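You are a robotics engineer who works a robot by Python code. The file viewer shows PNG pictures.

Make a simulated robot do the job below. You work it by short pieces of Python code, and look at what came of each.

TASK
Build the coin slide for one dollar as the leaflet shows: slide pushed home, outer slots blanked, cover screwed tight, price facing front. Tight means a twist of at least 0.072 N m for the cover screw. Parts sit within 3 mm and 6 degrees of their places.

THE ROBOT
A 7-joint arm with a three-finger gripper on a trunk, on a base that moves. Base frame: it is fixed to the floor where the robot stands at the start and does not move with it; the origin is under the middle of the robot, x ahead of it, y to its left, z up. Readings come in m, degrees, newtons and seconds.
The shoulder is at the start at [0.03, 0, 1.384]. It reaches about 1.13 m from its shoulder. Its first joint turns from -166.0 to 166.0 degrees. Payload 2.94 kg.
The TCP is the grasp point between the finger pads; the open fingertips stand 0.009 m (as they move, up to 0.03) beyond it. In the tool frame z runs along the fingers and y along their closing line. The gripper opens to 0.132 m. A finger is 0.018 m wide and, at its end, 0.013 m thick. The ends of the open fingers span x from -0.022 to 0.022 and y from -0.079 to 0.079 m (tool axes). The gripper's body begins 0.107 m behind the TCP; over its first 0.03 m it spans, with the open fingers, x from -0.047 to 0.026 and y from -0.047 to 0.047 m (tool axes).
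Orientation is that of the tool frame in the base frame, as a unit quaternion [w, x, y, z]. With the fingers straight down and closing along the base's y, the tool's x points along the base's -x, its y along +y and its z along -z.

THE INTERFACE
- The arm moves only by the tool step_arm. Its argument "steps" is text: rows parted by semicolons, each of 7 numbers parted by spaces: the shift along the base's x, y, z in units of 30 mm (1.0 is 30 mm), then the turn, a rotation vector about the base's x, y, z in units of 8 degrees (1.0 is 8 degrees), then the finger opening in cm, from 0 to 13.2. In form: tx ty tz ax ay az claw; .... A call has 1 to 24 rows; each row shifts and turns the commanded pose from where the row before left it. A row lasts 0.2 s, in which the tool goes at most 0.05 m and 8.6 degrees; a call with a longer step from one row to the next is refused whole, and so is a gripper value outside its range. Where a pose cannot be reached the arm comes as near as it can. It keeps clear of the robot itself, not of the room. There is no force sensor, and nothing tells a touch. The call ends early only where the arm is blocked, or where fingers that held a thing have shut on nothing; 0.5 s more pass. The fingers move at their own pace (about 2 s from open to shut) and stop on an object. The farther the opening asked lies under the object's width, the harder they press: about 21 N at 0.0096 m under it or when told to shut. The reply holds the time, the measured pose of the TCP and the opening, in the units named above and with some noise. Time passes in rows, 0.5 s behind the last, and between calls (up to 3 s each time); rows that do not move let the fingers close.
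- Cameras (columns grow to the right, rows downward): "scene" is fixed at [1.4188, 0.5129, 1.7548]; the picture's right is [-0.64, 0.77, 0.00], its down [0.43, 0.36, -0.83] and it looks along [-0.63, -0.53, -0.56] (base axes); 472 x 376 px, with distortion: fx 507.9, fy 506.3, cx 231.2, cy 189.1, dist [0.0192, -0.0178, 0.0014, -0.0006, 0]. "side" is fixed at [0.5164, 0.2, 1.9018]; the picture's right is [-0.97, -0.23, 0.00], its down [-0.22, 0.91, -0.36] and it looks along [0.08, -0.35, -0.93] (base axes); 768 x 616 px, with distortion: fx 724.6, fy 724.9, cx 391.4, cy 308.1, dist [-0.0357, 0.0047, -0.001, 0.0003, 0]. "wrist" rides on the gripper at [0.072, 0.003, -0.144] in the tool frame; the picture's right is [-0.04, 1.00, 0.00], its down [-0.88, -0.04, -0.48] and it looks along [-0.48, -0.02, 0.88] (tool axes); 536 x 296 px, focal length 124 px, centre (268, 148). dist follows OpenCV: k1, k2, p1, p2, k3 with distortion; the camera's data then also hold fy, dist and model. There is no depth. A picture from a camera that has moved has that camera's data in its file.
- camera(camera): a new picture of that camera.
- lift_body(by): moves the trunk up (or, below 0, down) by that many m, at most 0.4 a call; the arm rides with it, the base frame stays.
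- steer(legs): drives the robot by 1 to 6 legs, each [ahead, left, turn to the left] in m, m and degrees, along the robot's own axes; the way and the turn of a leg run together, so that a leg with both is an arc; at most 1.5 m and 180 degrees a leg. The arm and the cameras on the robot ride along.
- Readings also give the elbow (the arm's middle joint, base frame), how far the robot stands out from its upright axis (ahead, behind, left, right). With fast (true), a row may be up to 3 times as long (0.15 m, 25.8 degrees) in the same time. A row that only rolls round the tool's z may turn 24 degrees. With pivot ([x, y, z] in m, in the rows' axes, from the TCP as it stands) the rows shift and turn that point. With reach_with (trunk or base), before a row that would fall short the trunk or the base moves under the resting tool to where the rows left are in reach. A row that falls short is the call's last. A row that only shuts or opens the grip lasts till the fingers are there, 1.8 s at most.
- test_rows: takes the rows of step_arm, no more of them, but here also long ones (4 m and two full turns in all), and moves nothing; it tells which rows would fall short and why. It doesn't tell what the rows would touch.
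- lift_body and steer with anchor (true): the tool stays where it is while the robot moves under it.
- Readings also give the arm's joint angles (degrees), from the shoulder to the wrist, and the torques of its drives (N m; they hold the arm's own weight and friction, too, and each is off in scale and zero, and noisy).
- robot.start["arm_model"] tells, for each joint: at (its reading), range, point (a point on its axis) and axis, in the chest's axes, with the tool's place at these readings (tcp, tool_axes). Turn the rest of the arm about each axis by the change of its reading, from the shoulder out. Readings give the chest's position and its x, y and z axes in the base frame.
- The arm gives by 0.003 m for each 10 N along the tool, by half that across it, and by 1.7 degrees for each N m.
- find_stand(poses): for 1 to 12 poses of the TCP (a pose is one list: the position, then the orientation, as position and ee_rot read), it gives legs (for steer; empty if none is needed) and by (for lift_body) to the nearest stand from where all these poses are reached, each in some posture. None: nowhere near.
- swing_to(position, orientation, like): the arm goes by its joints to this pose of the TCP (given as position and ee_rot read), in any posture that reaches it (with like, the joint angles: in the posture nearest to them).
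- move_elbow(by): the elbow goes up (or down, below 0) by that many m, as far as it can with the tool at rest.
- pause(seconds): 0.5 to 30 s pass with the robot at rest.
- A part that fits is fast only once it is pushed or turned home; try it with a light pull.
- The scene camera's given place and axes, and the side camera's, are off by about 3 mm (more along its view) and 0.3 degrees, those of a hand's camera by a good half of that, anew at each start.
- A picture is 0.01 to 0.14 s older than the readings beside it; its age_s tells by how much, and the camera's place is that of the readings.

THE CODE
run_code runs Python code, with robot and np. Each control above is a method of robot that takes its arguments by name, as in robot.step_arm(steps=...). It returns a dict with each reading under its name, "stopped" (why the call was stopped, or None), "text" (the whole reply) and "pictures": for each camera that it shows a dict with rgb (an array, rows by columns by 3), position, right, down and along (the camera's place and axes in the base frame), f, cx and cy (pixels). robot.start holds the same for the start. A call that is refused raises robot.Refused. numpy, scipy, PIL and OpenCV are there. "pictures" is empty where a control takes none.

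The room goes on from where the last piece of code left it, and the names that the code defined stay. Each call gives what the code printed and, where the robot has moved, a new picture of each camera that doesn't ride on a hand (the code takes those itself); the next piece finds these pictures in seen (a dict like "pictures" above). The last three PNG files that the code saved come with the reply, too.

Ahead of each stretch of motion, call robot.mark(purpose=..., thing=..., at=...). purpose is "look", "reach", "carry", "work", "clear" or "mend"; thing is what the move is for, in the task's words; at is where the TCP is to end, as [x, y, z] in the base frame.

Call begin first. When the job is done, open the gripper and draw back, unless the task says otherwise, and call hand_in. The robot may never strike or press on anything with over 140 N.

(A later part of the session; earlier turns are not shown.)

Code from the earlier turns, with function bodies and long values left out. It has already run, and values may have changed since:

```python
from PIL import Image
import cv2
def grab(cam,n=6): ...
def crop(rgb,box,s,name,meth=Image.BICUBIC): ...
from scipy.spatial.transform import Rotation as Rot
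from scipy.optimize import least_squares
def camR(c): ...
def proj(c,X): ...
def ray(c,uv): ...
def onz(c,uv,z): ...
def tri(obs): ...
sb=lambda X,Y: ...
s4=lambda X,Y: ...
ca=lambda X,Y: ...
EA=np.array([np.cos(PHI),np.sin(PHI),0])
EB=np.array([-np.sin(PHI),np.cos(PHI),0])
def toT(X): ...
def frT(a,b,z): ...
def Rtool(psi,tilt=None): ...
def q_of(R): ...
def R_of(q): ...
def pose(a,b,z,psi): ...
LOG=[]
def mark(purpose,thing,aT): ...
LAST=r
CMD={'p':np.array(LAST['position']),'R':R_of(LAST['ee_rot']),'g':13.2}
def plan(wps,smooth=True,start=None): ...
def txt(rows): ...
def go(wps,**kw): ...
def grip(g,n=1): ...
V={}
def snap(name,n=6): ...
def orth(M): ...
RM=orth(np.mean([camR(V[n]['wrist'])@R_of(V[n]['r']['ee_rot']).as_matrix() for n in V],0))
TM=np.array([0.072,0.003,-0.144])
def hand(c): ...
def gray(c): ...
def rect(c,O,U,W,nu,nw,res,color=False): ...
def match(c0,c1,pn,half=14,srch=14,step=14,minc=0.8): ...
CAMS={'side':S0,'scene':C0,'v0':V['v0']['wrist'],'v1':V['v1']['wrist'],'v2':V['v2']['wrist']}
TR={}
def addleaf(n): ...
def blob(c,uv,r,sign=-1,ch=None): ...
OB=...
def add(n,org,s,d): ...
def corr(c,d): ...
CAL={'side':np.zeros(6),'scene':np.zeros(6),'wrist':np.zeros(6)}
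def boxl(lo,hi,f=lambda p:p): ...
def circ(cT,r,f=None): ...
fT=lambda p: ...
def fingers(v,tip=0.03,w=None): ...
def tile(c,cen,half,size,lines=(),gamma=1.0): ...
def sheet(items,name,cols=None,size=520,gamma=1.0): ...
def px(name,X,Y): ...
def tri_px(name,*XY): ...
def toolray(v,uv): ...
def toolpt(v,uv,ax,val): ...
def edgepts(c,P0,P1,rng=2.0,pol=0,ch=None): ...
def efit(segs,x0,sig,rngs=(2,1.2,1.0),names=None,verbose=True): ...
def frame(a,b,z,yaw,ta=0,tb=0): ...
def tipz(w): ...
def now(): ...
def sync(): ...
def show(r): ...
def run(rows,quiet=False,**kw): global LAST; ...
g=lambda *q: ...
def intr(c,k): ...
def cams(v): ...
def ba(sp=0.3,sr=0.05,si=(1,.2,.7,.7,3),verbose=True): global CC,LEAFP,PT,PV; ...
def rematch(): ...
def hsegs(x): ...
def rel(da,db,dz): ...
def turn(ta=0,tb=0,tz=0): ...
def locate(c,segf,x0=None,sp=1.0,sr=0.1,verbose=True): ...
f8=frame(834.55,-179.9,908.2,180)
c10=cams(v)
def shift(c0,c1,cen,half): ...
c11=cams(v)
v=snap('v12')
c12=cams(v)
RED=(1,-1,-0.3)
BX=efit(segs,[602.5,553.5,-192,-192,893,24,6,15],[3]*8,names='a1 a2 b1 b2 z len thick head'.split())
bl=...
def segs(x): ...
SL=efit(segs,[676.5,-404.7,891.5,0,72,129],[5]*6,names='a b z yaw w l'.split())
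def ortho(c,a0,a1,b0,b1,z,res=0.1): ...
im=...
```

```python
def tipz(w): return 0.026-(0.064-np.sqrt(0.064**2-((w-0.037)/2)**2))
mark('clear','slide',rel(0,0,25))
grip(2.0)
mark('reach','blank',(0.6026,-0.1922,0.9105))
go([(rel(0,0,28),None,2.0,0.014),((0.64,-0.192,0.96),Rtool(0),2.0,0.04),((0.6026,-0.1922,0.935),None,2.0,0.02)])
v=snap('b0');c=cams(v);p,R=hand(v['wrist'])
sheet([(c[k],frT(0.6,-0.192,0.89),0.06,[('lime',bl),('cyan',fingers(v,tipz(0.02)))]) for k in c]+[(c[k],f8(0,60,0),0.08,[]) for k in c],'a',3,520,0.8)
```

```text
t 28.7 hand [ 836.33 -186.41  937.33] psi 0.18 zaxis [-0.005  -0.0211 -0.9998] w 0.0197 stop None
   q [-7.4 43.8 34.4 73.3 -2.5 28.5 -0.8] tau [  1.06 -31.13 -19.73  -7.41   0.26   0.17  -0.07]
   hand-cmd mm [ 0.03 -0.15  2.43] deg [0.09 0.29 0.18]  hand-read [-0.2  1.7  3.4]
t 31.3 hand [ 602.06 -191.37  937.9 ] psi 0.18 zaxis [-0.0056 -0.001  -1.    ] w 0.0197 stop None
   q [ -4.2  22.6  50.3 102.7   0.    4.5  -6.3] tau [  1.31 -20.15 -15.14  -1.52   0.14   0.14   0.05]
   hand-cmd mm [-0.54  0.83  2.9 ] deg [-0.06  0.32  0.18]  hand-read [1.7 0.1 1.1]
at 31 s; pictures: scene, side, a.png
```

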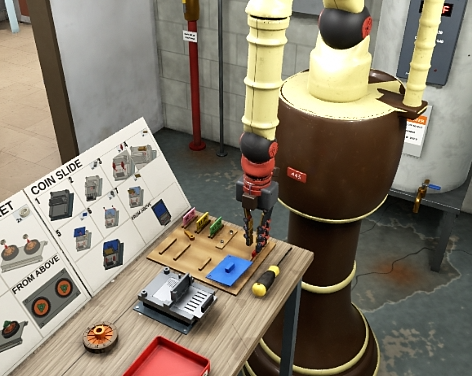

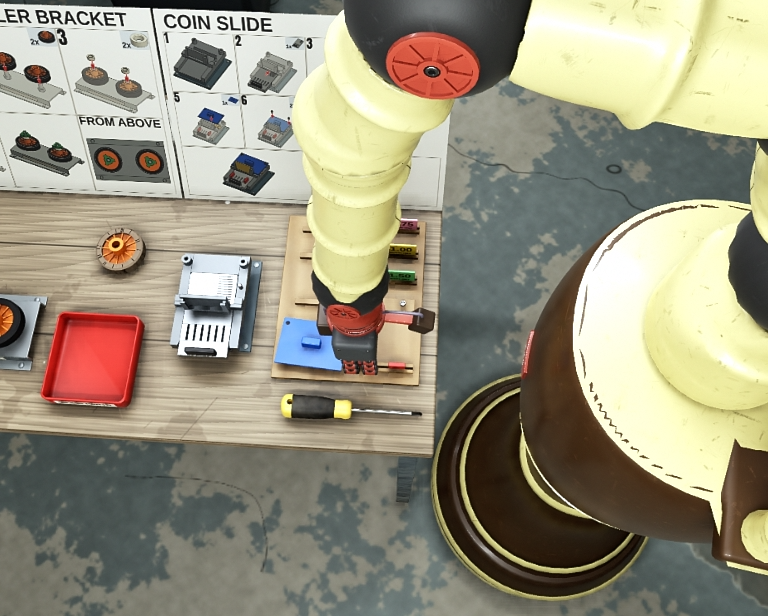

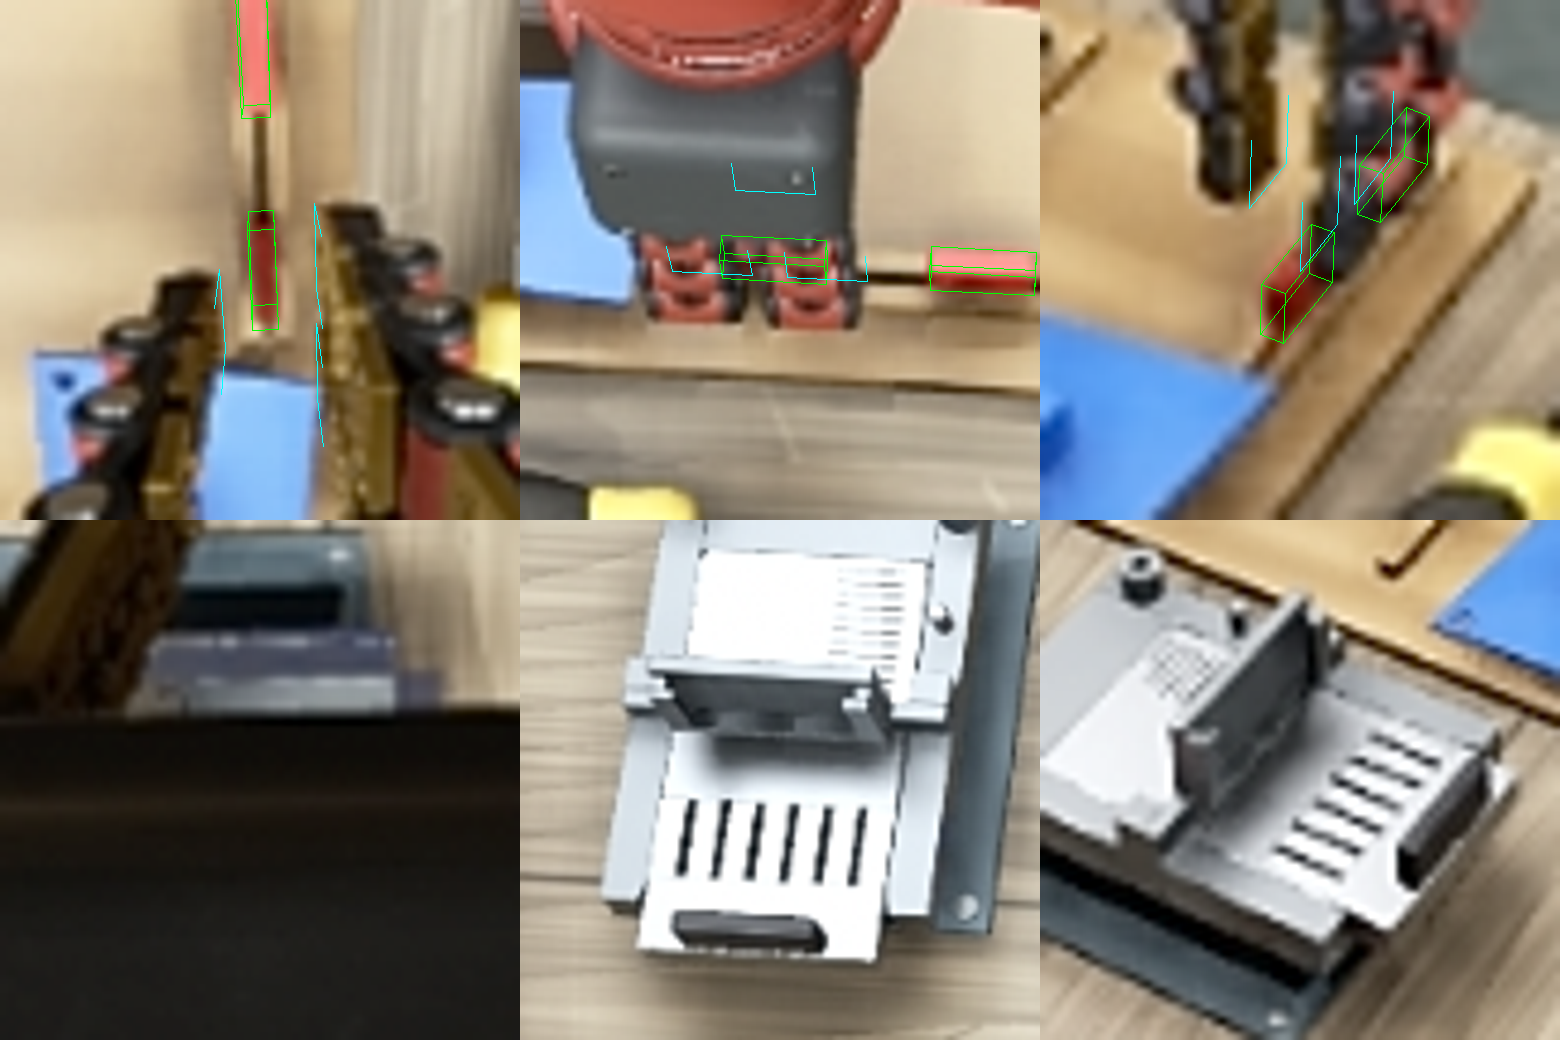

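```python
CMD['p']=CMD['p']+frT(-0.5,0.4,2.4)/1000; CMD['R']=turn(0,0.3,0.18)
cb0=c
def slotsegs(cam,f,idx=range(6),ends=True):
    S=[]
    for i in idx:
        a=-26+10.4*i
        S+=[(cam,f(a-1.5,25,0),f(a-1.5,46,0)),(cam,f(a+1.5,25,0),f(a+1.5,46,0))]
        if ends: S+=[(cam,f(a-.4,22.6,0),f(a+.4,22.6,0)),(cam,f(a-.4,48,0),f(a+.4,48,0))]
    return S
def segs(x):
    f=frame(*x);s,cc=cb0['side'],cb0['scene']
    return slotsegs(s,f)+slotsegs(cc,f,ends=False)+[(s,f(23,0,0),f(34,0,0)),(s,f(-26,0,0),f(-34,0,0)),(cc,f(-23,0,0),f(-34,0,0)),(cc,f(-36,1,0),f(-36,13,0))]
SH=efit(segs,[834.6,-184.5,907.8,180],[2,2,2,1],rngs=(1,.8,.8),names='a b z yaw'.split())
FS=frame(*SH)
mark('reach','blank',(0.6026,-0.1922,0.910))
go([((0.6026,-0.1922,0.910),Rtool(0),2.0,0.008)])
snap('b1')
grip(0)
v=snap('b2');c=cams(v)
sheet([(c[k],frT(0.6,-0.192,0.89),0.04,[('lime',bl),('cyan',fingers(V[n],tipz(V[n]['r']['gripper_width'])))]) for n in('b1','b2') for c in[cams(V[n])] for k in('wrist','scene')],'a',2,620,0.7)
```

```text
a=835.00(0.13)  b=-185.07(0.10)  z=909.21(0.14)  yaw=180.09(0.19)
  res [(6, 0.12), (6, 0.08), (2, 0.31), (2, -0.26), (6, -0.03), (6, 0.17), (2, -0.05), (2, 0.07), (6, 0.0), (6, 0.03), (2, 0.13), (2, -0.42), (6, -0.13), (6, 0.1), (2, 0.19), (2, -0.17), (6, -0.05), (6, -0.03), (2, 0.27), (2, -0.36), (6, -0.2), (6, 0.07), (2, 0.15), (2, -0.31), (4, 0.11), None, (4, 0.11), (2, -0.27), (3, 0.09), (1, -0.19), (1, -0.0), (2, -0.22), (2, 0.08), (3, -0.13), (3, 0.06), (3, -0.23), (3, 0.13), (2, 0.06), (2, -0.04), (2, 0.05)]
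t 32.6 hand [ 602.86 -192.42  910.71] psi -0.46 zaxis [-0.0013  0.0012 -1.    ] w 0.0197 stop None
   q [ -3.9  26.6  51.1 100.1   4.2   2.1 -10.1] tau [  0.14 -21.39 -13.87  -2.3    0.27  -0.05   0.03]
   hand-cmd mm [ 0.26 -0.22  0.71] deg [ 0.07  0.07 -0.46]  hand-read [0.1 1.5 1.4]
t 34.0 hand [ 602.71 -192.26  910.61] psi -0.42 zaxis [-0.0026  0.0005 -1.    ] w 0.0061 stop None
   q [ -4.   26.9  50.7 100.3   3.2   2.   -9.2] tau [  1.05 -21.26 -13.86  -1.44   0.31   0.13  -0.05]
   hand-cmd mm [ 0.11 -0.06  0.61] deg [ 0.03  0.15 -0.42]  hand-read [0.2 1.5 1.5]
at 34 s; pictures: scene, side, a.png
```

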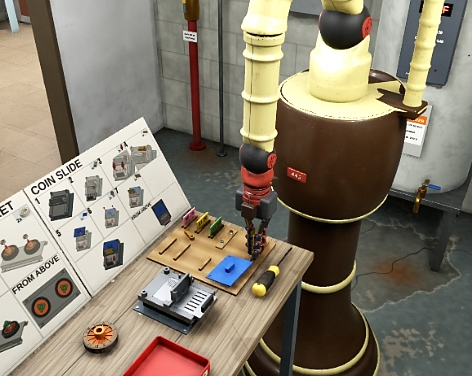

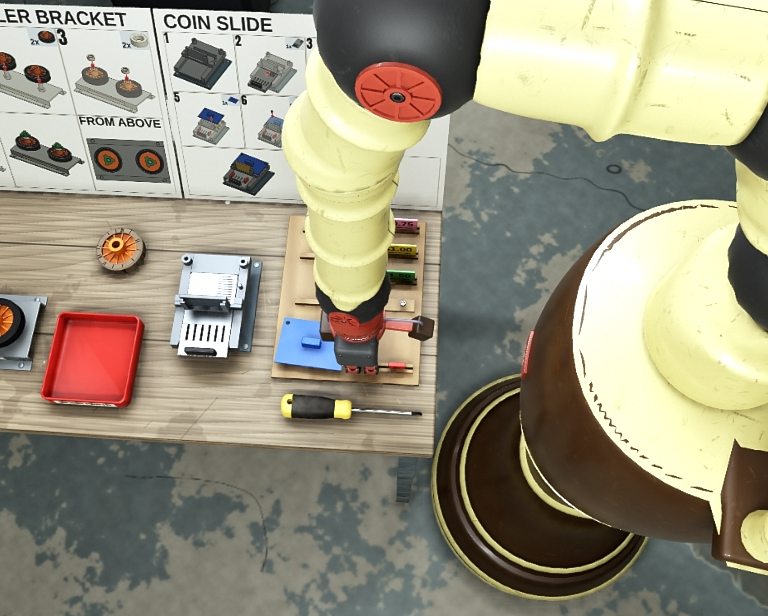

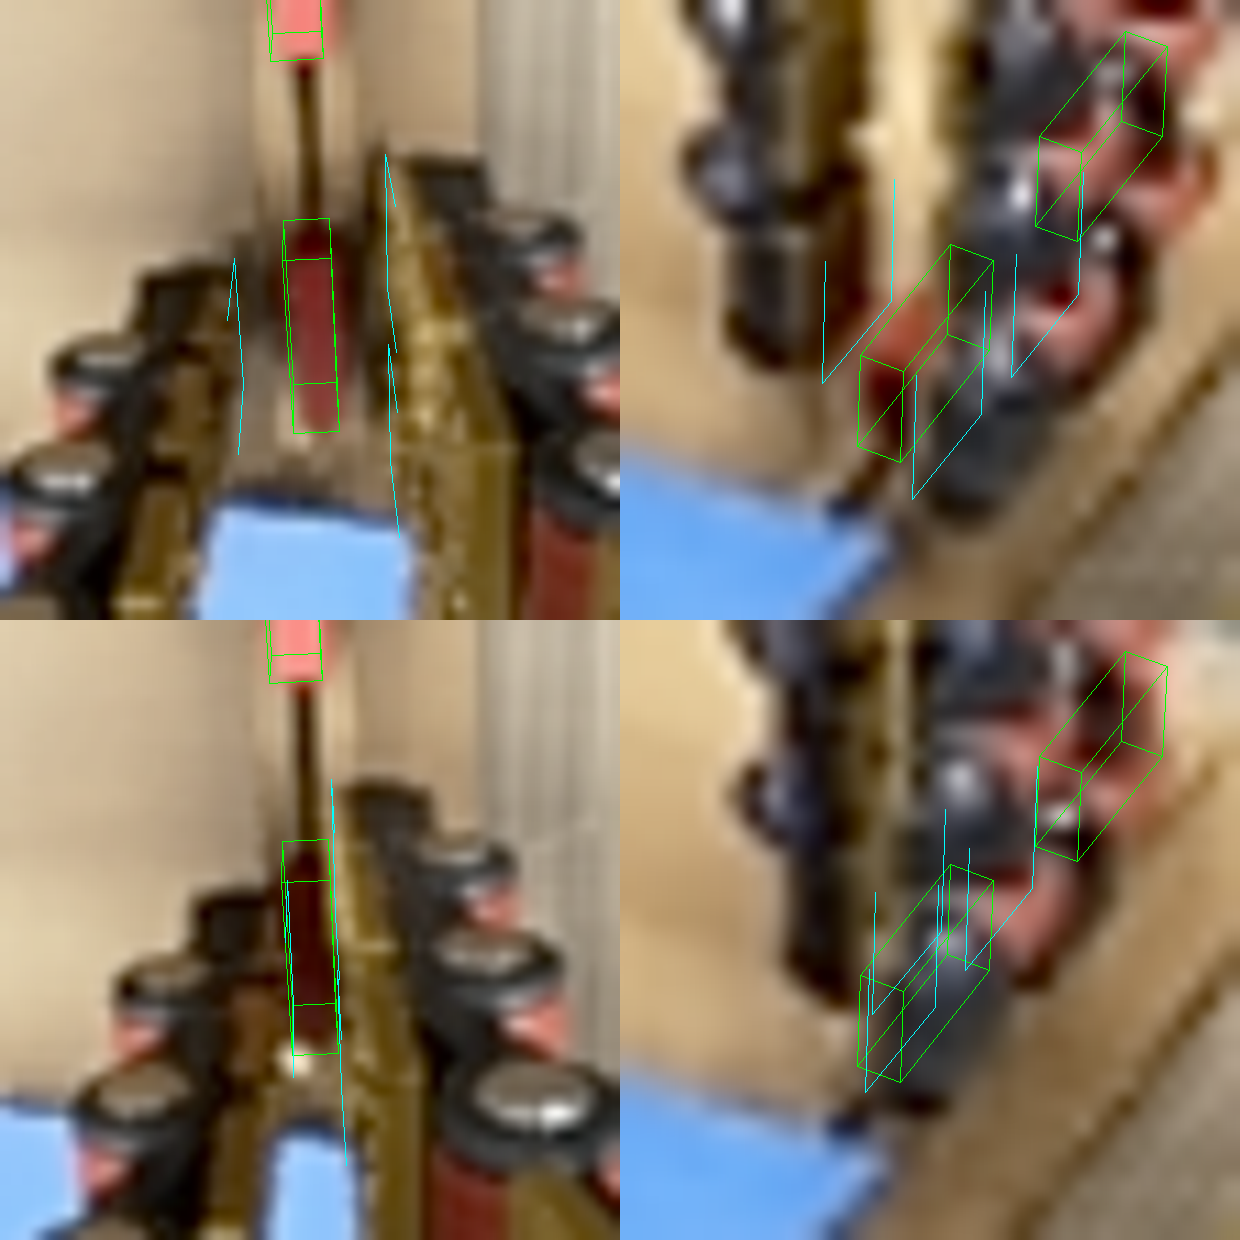

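```python
mark('carry','blank',(0.8607,-0.2204,0.9385))
go([(rel(0,0,16),None,0,0.008),((0.66,-0.20,0.972),Rtool(22),0,0.03),((0.845,-0.2204,0.972),Rtool(82),0,0.03),((0.8607,-0.2204,0.954),Rtool(90),0,0.01)])
v=snap('b3');c=cams(v)
def held(n0,n1,f):
    p0,R0=hand(V[n0]['wrist']);p,R=hand(V[n1]['wrist']);return lambda *q:p+R@R0.T@(f(*q)-p0)
def blankl(g): return boxl((-11.5,-3,-14.5),(11.5,3,0),g)+boxl((-11.5,-1.1,-25),(11.5,1.1,-14.5),g)
def slotl(f): return [np.array([f(a+x,y,0) for x,y in[(-1.5,22.6),(1.5,22.6),(1.5,48),(-1.5,48),(-1.5,22.6)]]) for a in -26+10.4*np.arange(6)]
g=held('b2','b3',frame(BX[0],BX[2],BX[4],0))
sheet([(c[k],g(0,0,-22),0.04,[('lime',blankl(g)),('cyan',slotl(FS))][:m]) for m in(2,0) for k in c],'a',3,520,0.7)
crop(v['wrist']['rgb'],(120,0,420,220),5,'b.png')
```

```text
t 38.0 hand [ 860.79 -222.26  952.89] psi 89.88 zaxis [-0.0021 -0.0015 -1.    ] w 0.0061 stop None
   q [ -4.   45.5  31.4  70.7  -0.1  32.2 -96.2] tau [  1.2  -32.07 -20.37  -7.39   0.26   0.04  -0.05]
   hand-cmd mm [ 0.09 -1.86 -1.11] deg [-0.08  0.12 -0.12]  hand-read [-0.1  0.7  1.6]
at 38 s; pictures: scene, side, a.png, b.png
```

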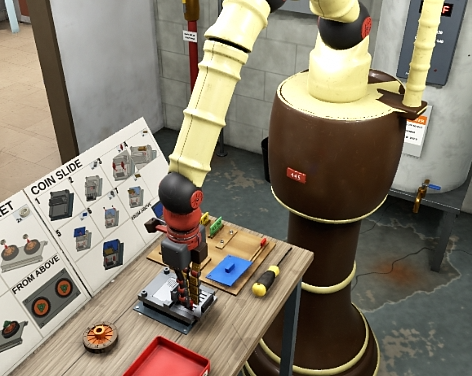

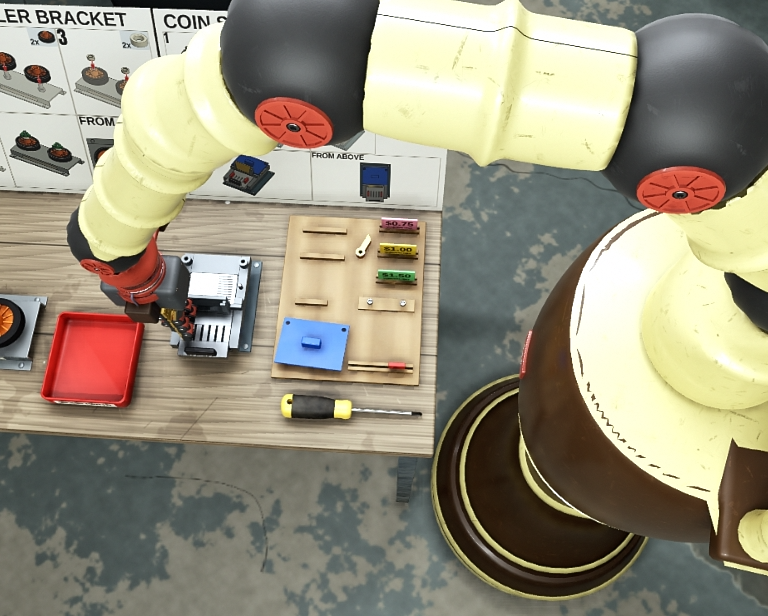

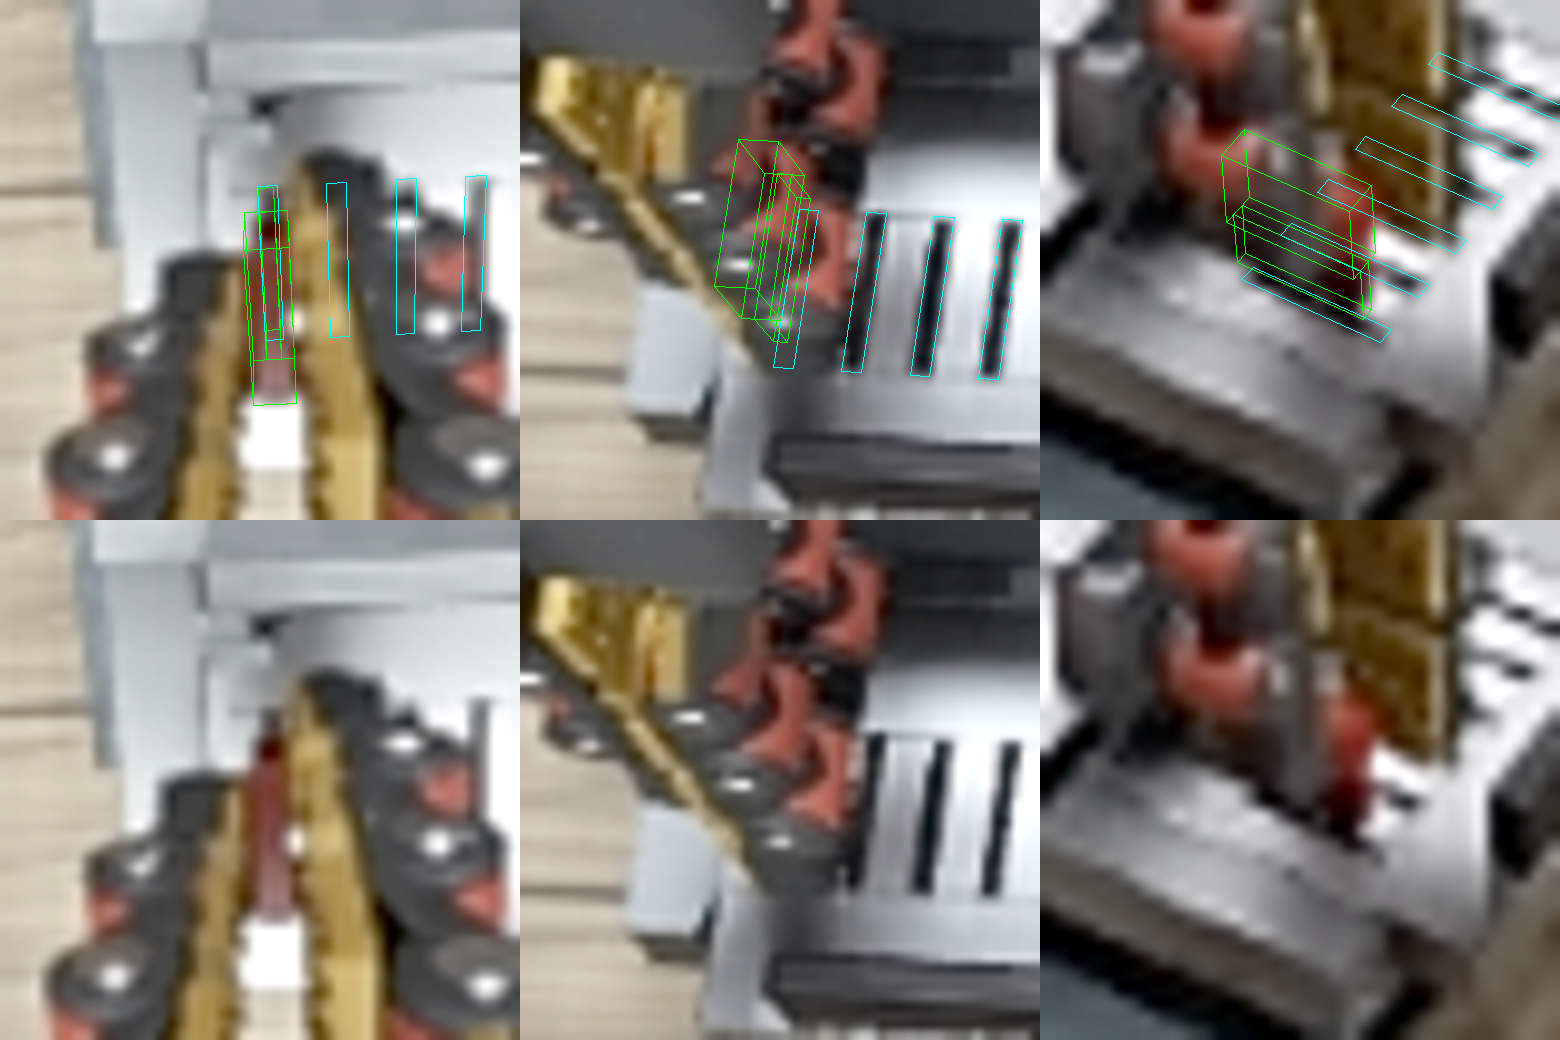

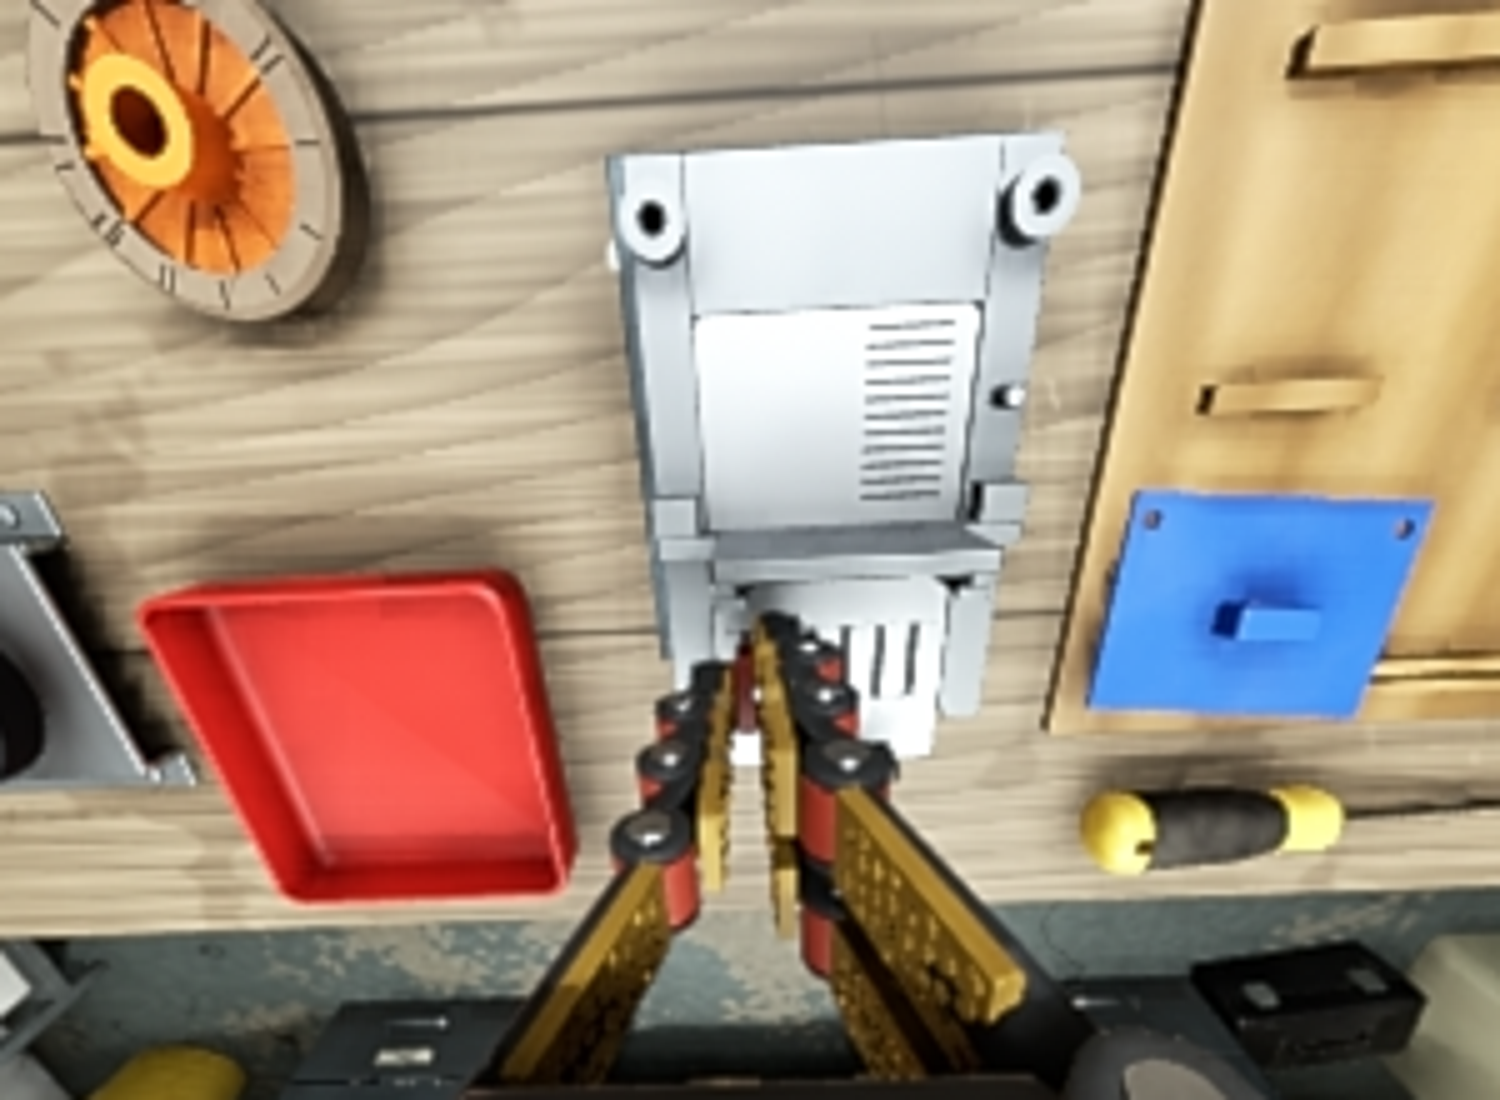

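```python
CAMS['b3']=V['b3']['wrist']
add('b3',(120,0),5,dict(bossL=(651,216),bossR=(1046,195),pin=(1015,395),covL=(1151,518),covR=(1406,527),covFL=(1088,707),covBL=(1137,490),boardFL=(1051,731)))
for k in('bossL','bossR'): OB[k]['b3']=blob(CAMS['b3'],OB[k]['b3'],5)
for n in('b3','v12','b0'):
    CAMS[n]=V[n]['wrist']
    m=match(CC['side'],cams(V[n])['wrist'],'leaf',srch=6,minc=0.94);print(n,len(m))
    for k,vv in m.items(): TR.setdefault(k,{'side':vv[0]})[n]=vv[1]
s=ba(sp=0.8,sr=0.1,si=(.1,.02,.1,.1,.1))
for k in['bossL','bossR','pin','scr1','scr2','pawlhole','boardFL','boardBL']: print(k,(1000*toT(PT[k])).round(2))
cb0=cams(V['b0'])
def segs(x):
    f=frame(*x);s,cc=cb0['side'],cb0['scene']
    return slotsegs(s,f)+slotsegs(CC['b3'],f,[4,5])+slotsegs(CC['v12'],f,[3,4,5])+[(s,f(23,0,0),f(34,0,0)),(s,f(-26,0,0),f(-34,0,0)),(cc,f(-23,0,0),f(-34,0,0)),(cc,f(-36,1,0),f(-36,13,0))]
SH=efit(segs,[834.6,-184.5,907.8,180],[2,2,2,1],rngs=(1,.8,.8),names='a b z yaw'.split());FS=frame(*SH)
def handc(c):
    """hand pose from a calibrated (true) wrist camera pose"""
    Rc=Rot.from_rotvec(np.radians(CAL['wrist'][3:])).as_matrix().T@camR(c);Rh=Rc.T@RM
    return c['position']-Rc.T@CAL['wrist'][:3]*0.001-Rh@TM,Rh
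p,R=handc(CC['b3']);print('hand',1000*toT(p),'tongue by axis',1000*toT(p+R@[0,0,0.040]))
g=lambda *q:p+R@np.array([-np.ravel(q)[0],np.ravel(q)[1],15.5-np.ravel(q)[2]])/1000
c=cams(V['b3']);c['wrist']=CC['b3']
sheet([(c[k],g(0,0,-18),0.025,[('lime',blankl(g)),('cyan',slotl(FS))][:m]) for m in(2,0) for k in('wrist','scene')],'a',2,700,0.7)
```

```text
b3 0
v12 92
b0 102
side [-0.59 -1.57 -1.09  0.01  0.12  0.13]
scene [-0.98 -0.85 -1.26 -0.16  0.24  0.12]
wrist [-1.74 -0.74  0.78  0.04  0.06 -0.03]
intr [-0.06 -0.    0.05  0.03 -0.02]
cost 275.9 wrist sd [0.34 0.91 1.61 0.04 0.05 0.08] [0.08 0.02 0.07 0.08 0.09] mount shift tool [ 0.36 -1.73  1.04]
v0 T [-0.39 -0.02  0.07] [-0.06 -0.03  0.04]  hand-read [1.7 2.3 2. ]
v1 T [ 0.21 -0.15 -1.45] [-0.04 -0.    0.01]  hand-read [1.5 1.8 1.7]
v2 T [ 0.51  0.01 -0.23] [-0.06  0.02  0.09]  hand-read [0.2 1.3 2. ]
v4 T [-0.97 -0.01  0.64] [ 0.03 -0.01  0.01]  hand-read [2.4 0.6 0.7]
v5 T [0.48 0.29 0.08] [ 0.06 -0.11 -0.03]  hand-read [ 0.8 -0.1  2.4]
v6 T [-0.68  0.29  0.53] [-0.01  0.08 -0.07]  hand-read [-0.3  0.6  0.8]
b3 T [0.08 0.17 0.01] [-0.    0.03 -0.04]  hand-read [-0.   0.7  1.6]
v12 T [ 0.42 -0.65 -0.41] [ 0.02  0.01 -0.01]  hand-read [-1.7  0.   1.3]
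b0 T [0.26 0.23 0.62] [ 0.06  0.04 -0.01]  hand-read [ 1.7 -0.2  1.1]
{'pside': 0.17, 'pscene': 0.12, 'lscene': 0.06, 'pv0': 0.21, 'pv1': 0.19, 'lv1': 0.13, 'pv2': 0.23, 'lv2': 0.19, 'pv4': 0.15, 'lv4': 0.26, 'lv5': 0.2, 'pv6': 0.14, 'lv6': 0.1, 'pb3': 0.18, 'lv12': 0.11, 'lb0': 0.16}
bossL [ 877.18 -331.21  920.63]
bossR [ 791.25 -330.94  921.22]
pin [ 791.57 -292.85  919.84]
scr1 [ 600.53 -292.38  882.62]
scr2 [ 550.48 -292.39  881.82]
pawlhole [ 620.51 -374.49  881.95]
boardFL [ 738.7  -170.26  870.35]
boardBL [ 738.86 -437.39  871.11]
a=834.45(0.12)  b=-184.79(0.08)  z=909.50(0.15)  yaw=180.07(0.17)
  res [(6, 0.15), (6, 0.11), (2, 0.29), (2, -0.28), (6, -0.01), (6, 0.19), (2, -0.05), (2, 0.06), (6, 0.03), (6, 0.06), (2, 0.13), (2, -0.42), (6, -0.1), (6, 0.13), (2, 0.2), (2, -0.17), (6, -0.02), (6, 0.01), (2, 0.29), (2, -0.35), (6, -0.15), (6, 0.11), (2, 0.18), (2, -0.29), (4, -0.13), (6, 0.08), (2, -0.11), (2, -0.47), (6, -0.04), (6, 0.03), (2, 0.23), (2, -0.48), (7, -0.1), (7, -0.07), (2, 0.47), (2, 0.11), (7, -0.09), (7, 0.02), (2, -0.07), (2, 0.02), (7, -0.19), (7, 0.03), (2, 0.12), (2, -0.11), (3, 0.16), (2, 0.07), (2, -0.02), (2, 0.2)]
hand [ 860.9394 -222.0932  952.8975] tongue by axis [ 860.8584 -222.1519  912.8976]
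at 38 s; pictures: a.png
```

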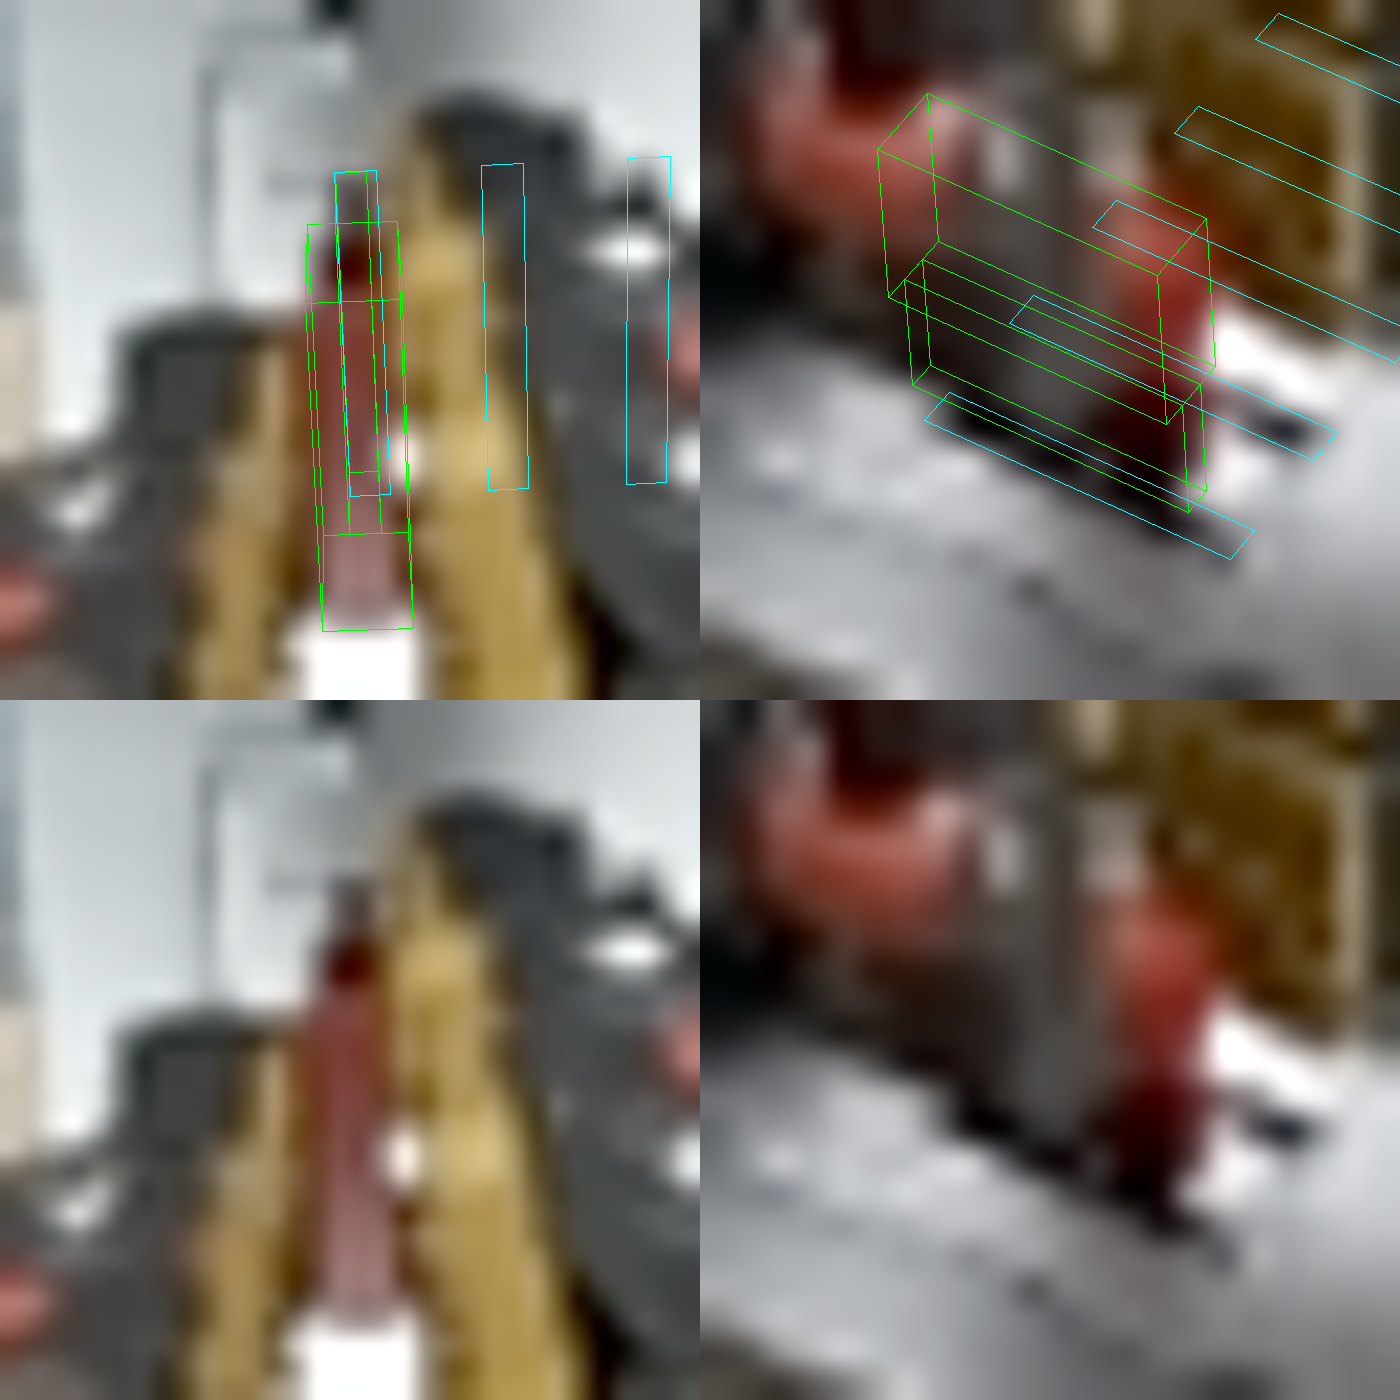

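```python
def fz(r,r0):
    """rough upward force on the tool from the torques of joints 2-4"""
    q=np.radians(r['joint angles']);p=np.array(r['position']);sh=np.array(r['chest position'])+[0.027,0.003,0]
    l2=np.linalg.norm((p-sh)[:2]);l3=l2-0.2236*np.sin(q[1]);l4=l3-0.2275*np.sin(q[1]+q[2]);L=np.array([l2,l3,l4])
    d=np.array(r['joint torques'][1:4])-np.array(r0['joint torques'][1:4]);return float(L@d/(L@L))
r0=LAST
mark('carry','blank',rel(-0.5,2,-14))
r=go([(rel(-0.5,2.0,-1.5),None,0,0.003),(rel(-0.5,2.0,-7),None,0,0.002)]);print('F',fz(r,r0))
v=snap('b4');c=cams(v);p,R=hand(v['wrist'])
sheet([(c[k],g(0,0,-18),0.03,[('lime',blankl(g)),('cyan',slotl(FS))][:m]) for m in(2,0) for k in('wrist','scene')],'a',2,600,0.7)
```

```text
t 39.1 hand [ 860.2  -221.49  946.94] psi 89.82 zaxis [-0.0008 -0.0021 -1.    ] w 0.0061 stop None
   q [ -4.2  46.   31.5  70.5  -0.2  31.8 -95.8] tau [  0.04 -27.98 -17.92  -6.31   0.23   0.    -0.06]
   hand-cmd mm [ 0.   -3.09 -0.06] deg [-0.12  0.05 -0.18]  hand-read [ 0.2 -1.   0.4]
F 5.722040141206915
at 39 s; pictures: scene, side, a.png
```

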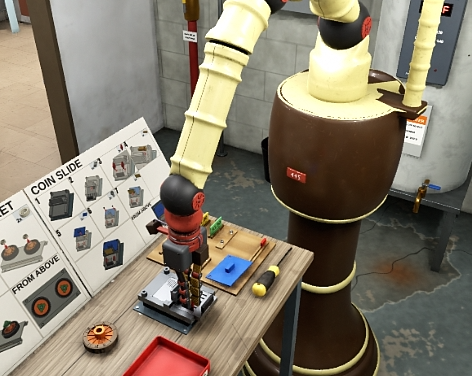

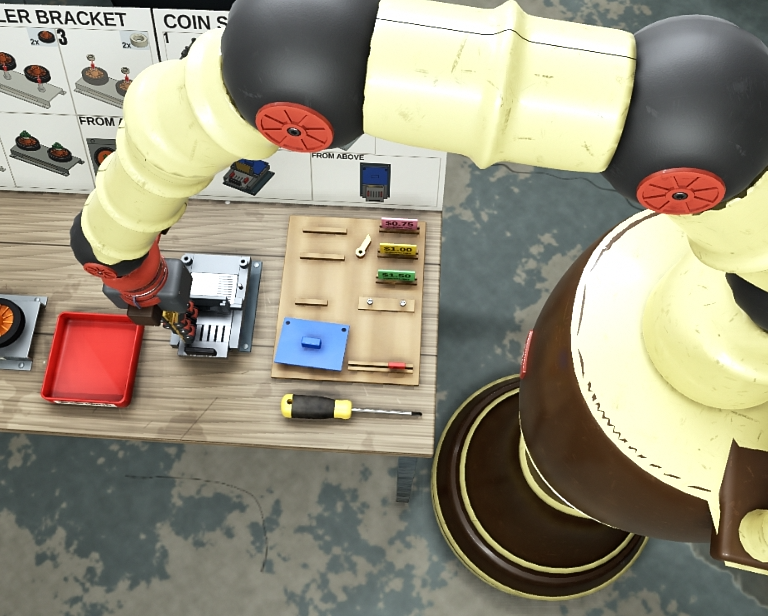

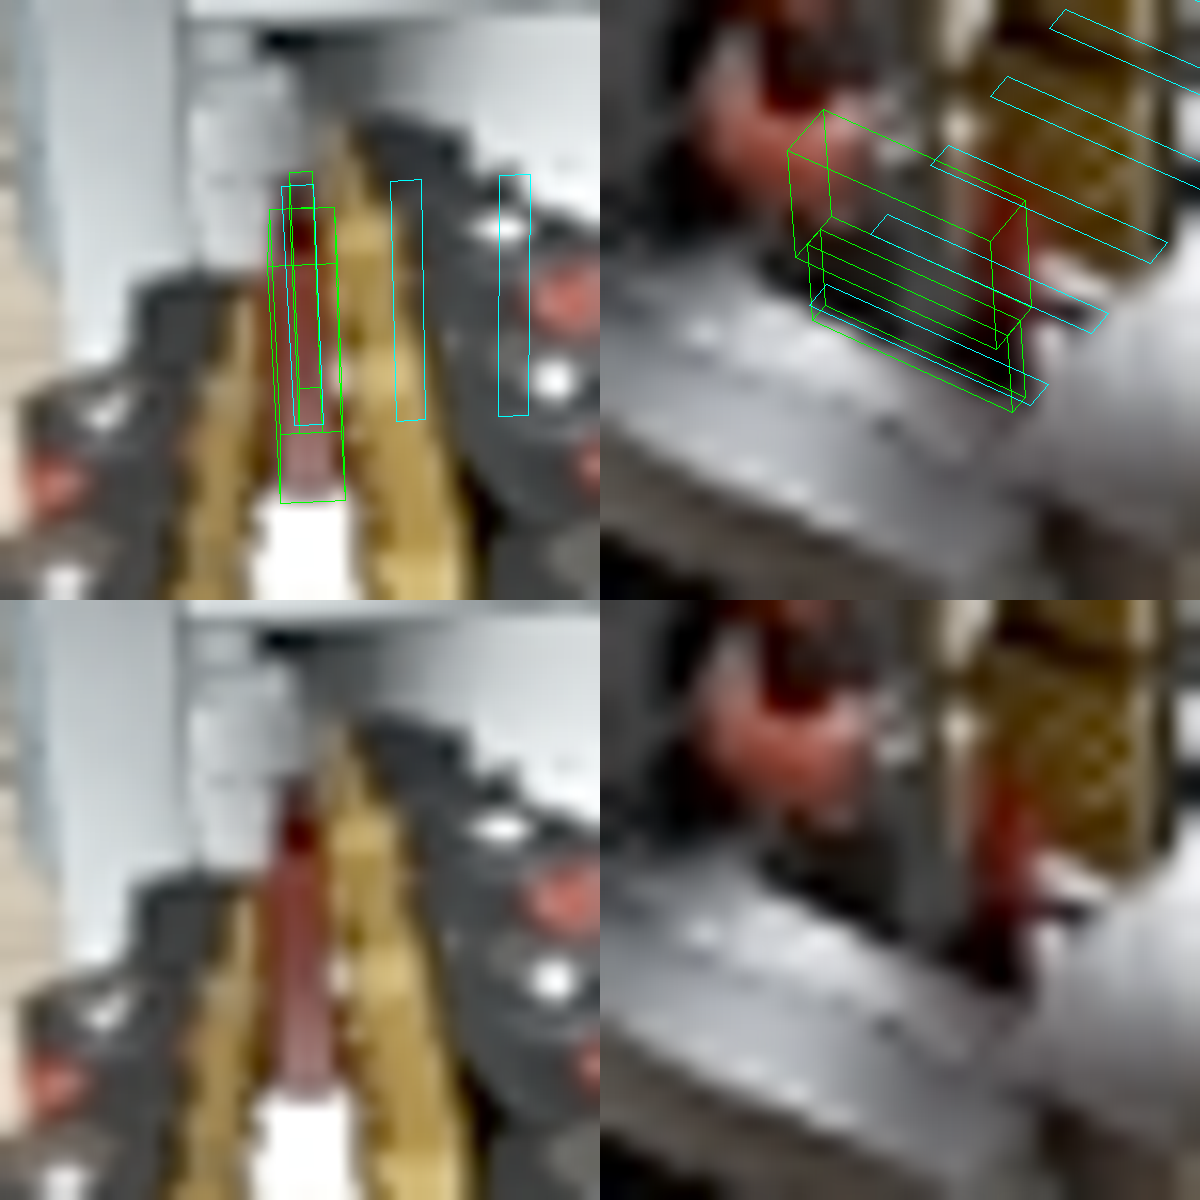

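```python
def cast(c,uv):
    X=onz(c,uv,0.909);t=toT(X)
    if 0.783<t[0]<0.886 and -0.339<t[1]<-0.183:
        Y=onz(c,uv,0.921);u=toT(Y)
        if min(np.hypot(u[0]-0.8772,u[1]+0.331),np.hypot(u[0]-0.7913,u[1]+0.331))<0.009: return Y
        w=toT(onz(c,uv,0.951))
        if min(w[1],t[1])<-0.245 and max(w[1],t[1])>-0.275: return None
        return X
    X=onz(c,uv,0.870);t=toT(X)
    if 0.518<t[0]<0.741 and -0.44<t[1]<-0.168: return onz(c,uv,0.874)
    X=onz(c,uv,0.864);t=toT(X)
    if 0.495<t[0]<1.3 and -0.465<t[1]<-0.06: return X
    if t[0]>0.5 and t[1]<=-0.465:
        o,d=ray(c,uv);O,nn=LEAFP;X=o+d*((O-o)@nn/(d@nn))
        if X[2]<1.11 and 0.5<toT(X)[0]<1.25: return X
    return None
def fmask():
    m=np.full((296,536),255,np.uint8);cv2.fillPoly(m,[np.array([(245,112),(300,112),(325,175),(345,205),(536,205),(536,296),(0,296),(0,205),(190,205),(220,165)])],0);return m
def track(cref,cnew,verbose=False):
    """cref calibrated; cnew nearly calibrated (same yaw); returns refined cnew"""
    A=gray(cref).astype(np.uint8);B=gray(cnew).astype(np.uint8)
    P=cv2.goodFeaturesToTrack(A,250,0.01,5,mask=fmask())[:,0];X=[cast(cref,u+.5) for u in P]
    P=np.array([u for u,x in zip(P,X) if x is not None],np.float32);X=np.array([x for x in X if x is not None])
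    nm=lambda I:np.clip(128+60*(I-cv2.GaussianBlur(I,(0,0),4))/np.sqrt(cv2.GaussianBlur((I-cv2.GaussianBlur(I,(0,0),4))**2,(0,0),6)+100),0,255).astype(np.uint8)
    Q0=(proj(cnew,X)-.5).astype(np.float32)
    Q,st,e=cv2.calcOpticalFlowPyrLK(nm(cv2.GaussianBlur(gray(cref),(0,0),.8)),nm(cv2.GaussianBlur(gray(cnew),(0,0),.8)),P,Q0.copy(),winSize=(11,11),maxLevel=0,flags=cv2.OPTFLOW_USE_INITIAL_FLOW)
    ok=st[:,0]==1;X=X[ok];Q=Q[ok]+.5
    def res(x):
        r=(proj(corr(cnew,x),X)-Q).ravel()/0.2;return np.r_[np.sign(r)*np.sqrt(2*np.log1p(r*r/2)),x/[1.5,1.5,1.5,.1,.1,.1]]
    s=least_squares(res,np.zeros(6));c=corr(cnew,s.x)
    if verbose: print('track',len(X),'med',np.median(abs(proj(c,X)-Q)).round(2))
    return c
c4=track(CC['b3'],cams(V['b4'])['wrist'],True);print(1000*toT(handc(c4)[0]))
for n in('b2','b3','b4'):
    im=V[n]['wrist']['rgb'].astype(float);print(n,(im[122:152,268:270,0]/(im[122:152,268:270,1]+8)).mean(1).round(1))
print([ (np.round(1000*toT(l[2][0])).tolist(),l[0]['joint torques'][1:4]) for l in LOG[-14:]])
```

```text
track 176 med 0.13
[ 859.9117 -220.1732  947.861 ]
b2 [1.3 1.3 1.3 1.3 1.3 1.3 1.4 2.4 3.1 2.9 3.4 3.3 3.  3.1 2.8 3.2 3.  3.3 3.  2.7 2.5 2.3 2.3 2.1 1.3 1.1 1.1 1.2 1.2 1.1]
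b3 [0.9 0.9 0.9 0.9 0.9 1.  1.1 1.9 3.2 1.9 1.9 2.1 2.1 2.  1.9 1.8 1.7 1.6 1.5 1.5 1.4 1.4 1.3 1.2 1.1 1.  1.  1.  1.  1. ]
b4 [0.9 0.9 0.9 0.9 1.  1.2 1.5 3.1 3.7 2.1 2.  2.2 2.2 2.1 2.  1.9 1.8 1.7 1.6 1.5 1.4 1.4 1.3 1.2 1.1 1.  1.  1.  1.  1. ]
[([678.0, -394.0, 963.0], [-26.28, -19.67, -5.72]), ([833.0, -61.0, 948.0], [-31.67, -20.8, -8.55]), ([835.0, -107.0, 936.0], [-30.71, -20.76, -6.96]), ([836.0, -185.0, 937.0], [-30.19, -20.47, -6.76]), ([835.0, -187.0, 937.0], [-31.02, -20.27, -7.79]), ([835.0, -187.0, 938.0], [-31.07, -21.13, -7.21]), ([835.0, -187.0, 938.0], [-31.78, -19.83, -6.83]), ([835.0, -187.0, 938.0], [-29.05, -18.81, -6.28]), ([836.0, -186.0, 937.0], [-31.13, -19.73, -7.41]), ([602.0, -191.0, 938.0], [-20.15, -15.14, -1.52]), ([603.0, -192.0, 911.0], [-21.39, -13.87, -2.3]), ([603.0, -192.0, 911.0], [-21.26, -13.86, -1.44]), ([861.0, -222.0, 953.0], [-32.07, -20.37, -7.39]), ([860.0, -221.0, 947.0], [-27.98, -17.92, -6.31])]
at 39 s; pictures: none, as the robot has not moved
```

```python
rb={'joint torques':[0,-31.6,-20.3,-7.4]}
def chk(name,ref,r0=None):
    v=snap(name,4);c=track(ref,cams(v)['wrist']);v['cw']=c;p,R=handc(c)
    print('   TRUE hand',(1000*toT(p)).round(2),'true-cmd',(1000*toT(p-CMD['p'])).round(2),'F %.1f'%fz(LAST,r0) if r0 else '');return c
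r=go([(rel(0.3,0,1.2),None,0,0.002),(rel(0.8,0,1.2),None,0,0.0003)]);c5=chk('b5',CC['b3'],rb)
sheet([(c,g(0,0,-18),0.025,[('cyan',slotl(FS))][:m]) for m in(1,0) for c in(CC['b3'],c4,c5)],'a',3,520,0.7)
```

```text
t 40.0 hand [ 861.37 -219.02  946.6 ] psi 89.85 zaxis [-0.0038 -0.0013 -1.    ] w 0.0061 stop None
   q [ -4.1  46.   31.4  70.5  -0.1  32.  -96. ] tau [  0.76 -30.59 -19.62  -6.73   0.18   0.01  -0.1 ]
   hand-cmd mm [ 0.37 -0.62 -1.6 ] deg [-0.07  0.22 -0.15]  hand-read [0.9 1.6 0.1]
   TRUE hand [ 860.13 -220.23  947.93] true-cmd [-0.87 -1.83 -0.27] F 1.6
at 40 s; pictures: scene, side, a.png
```

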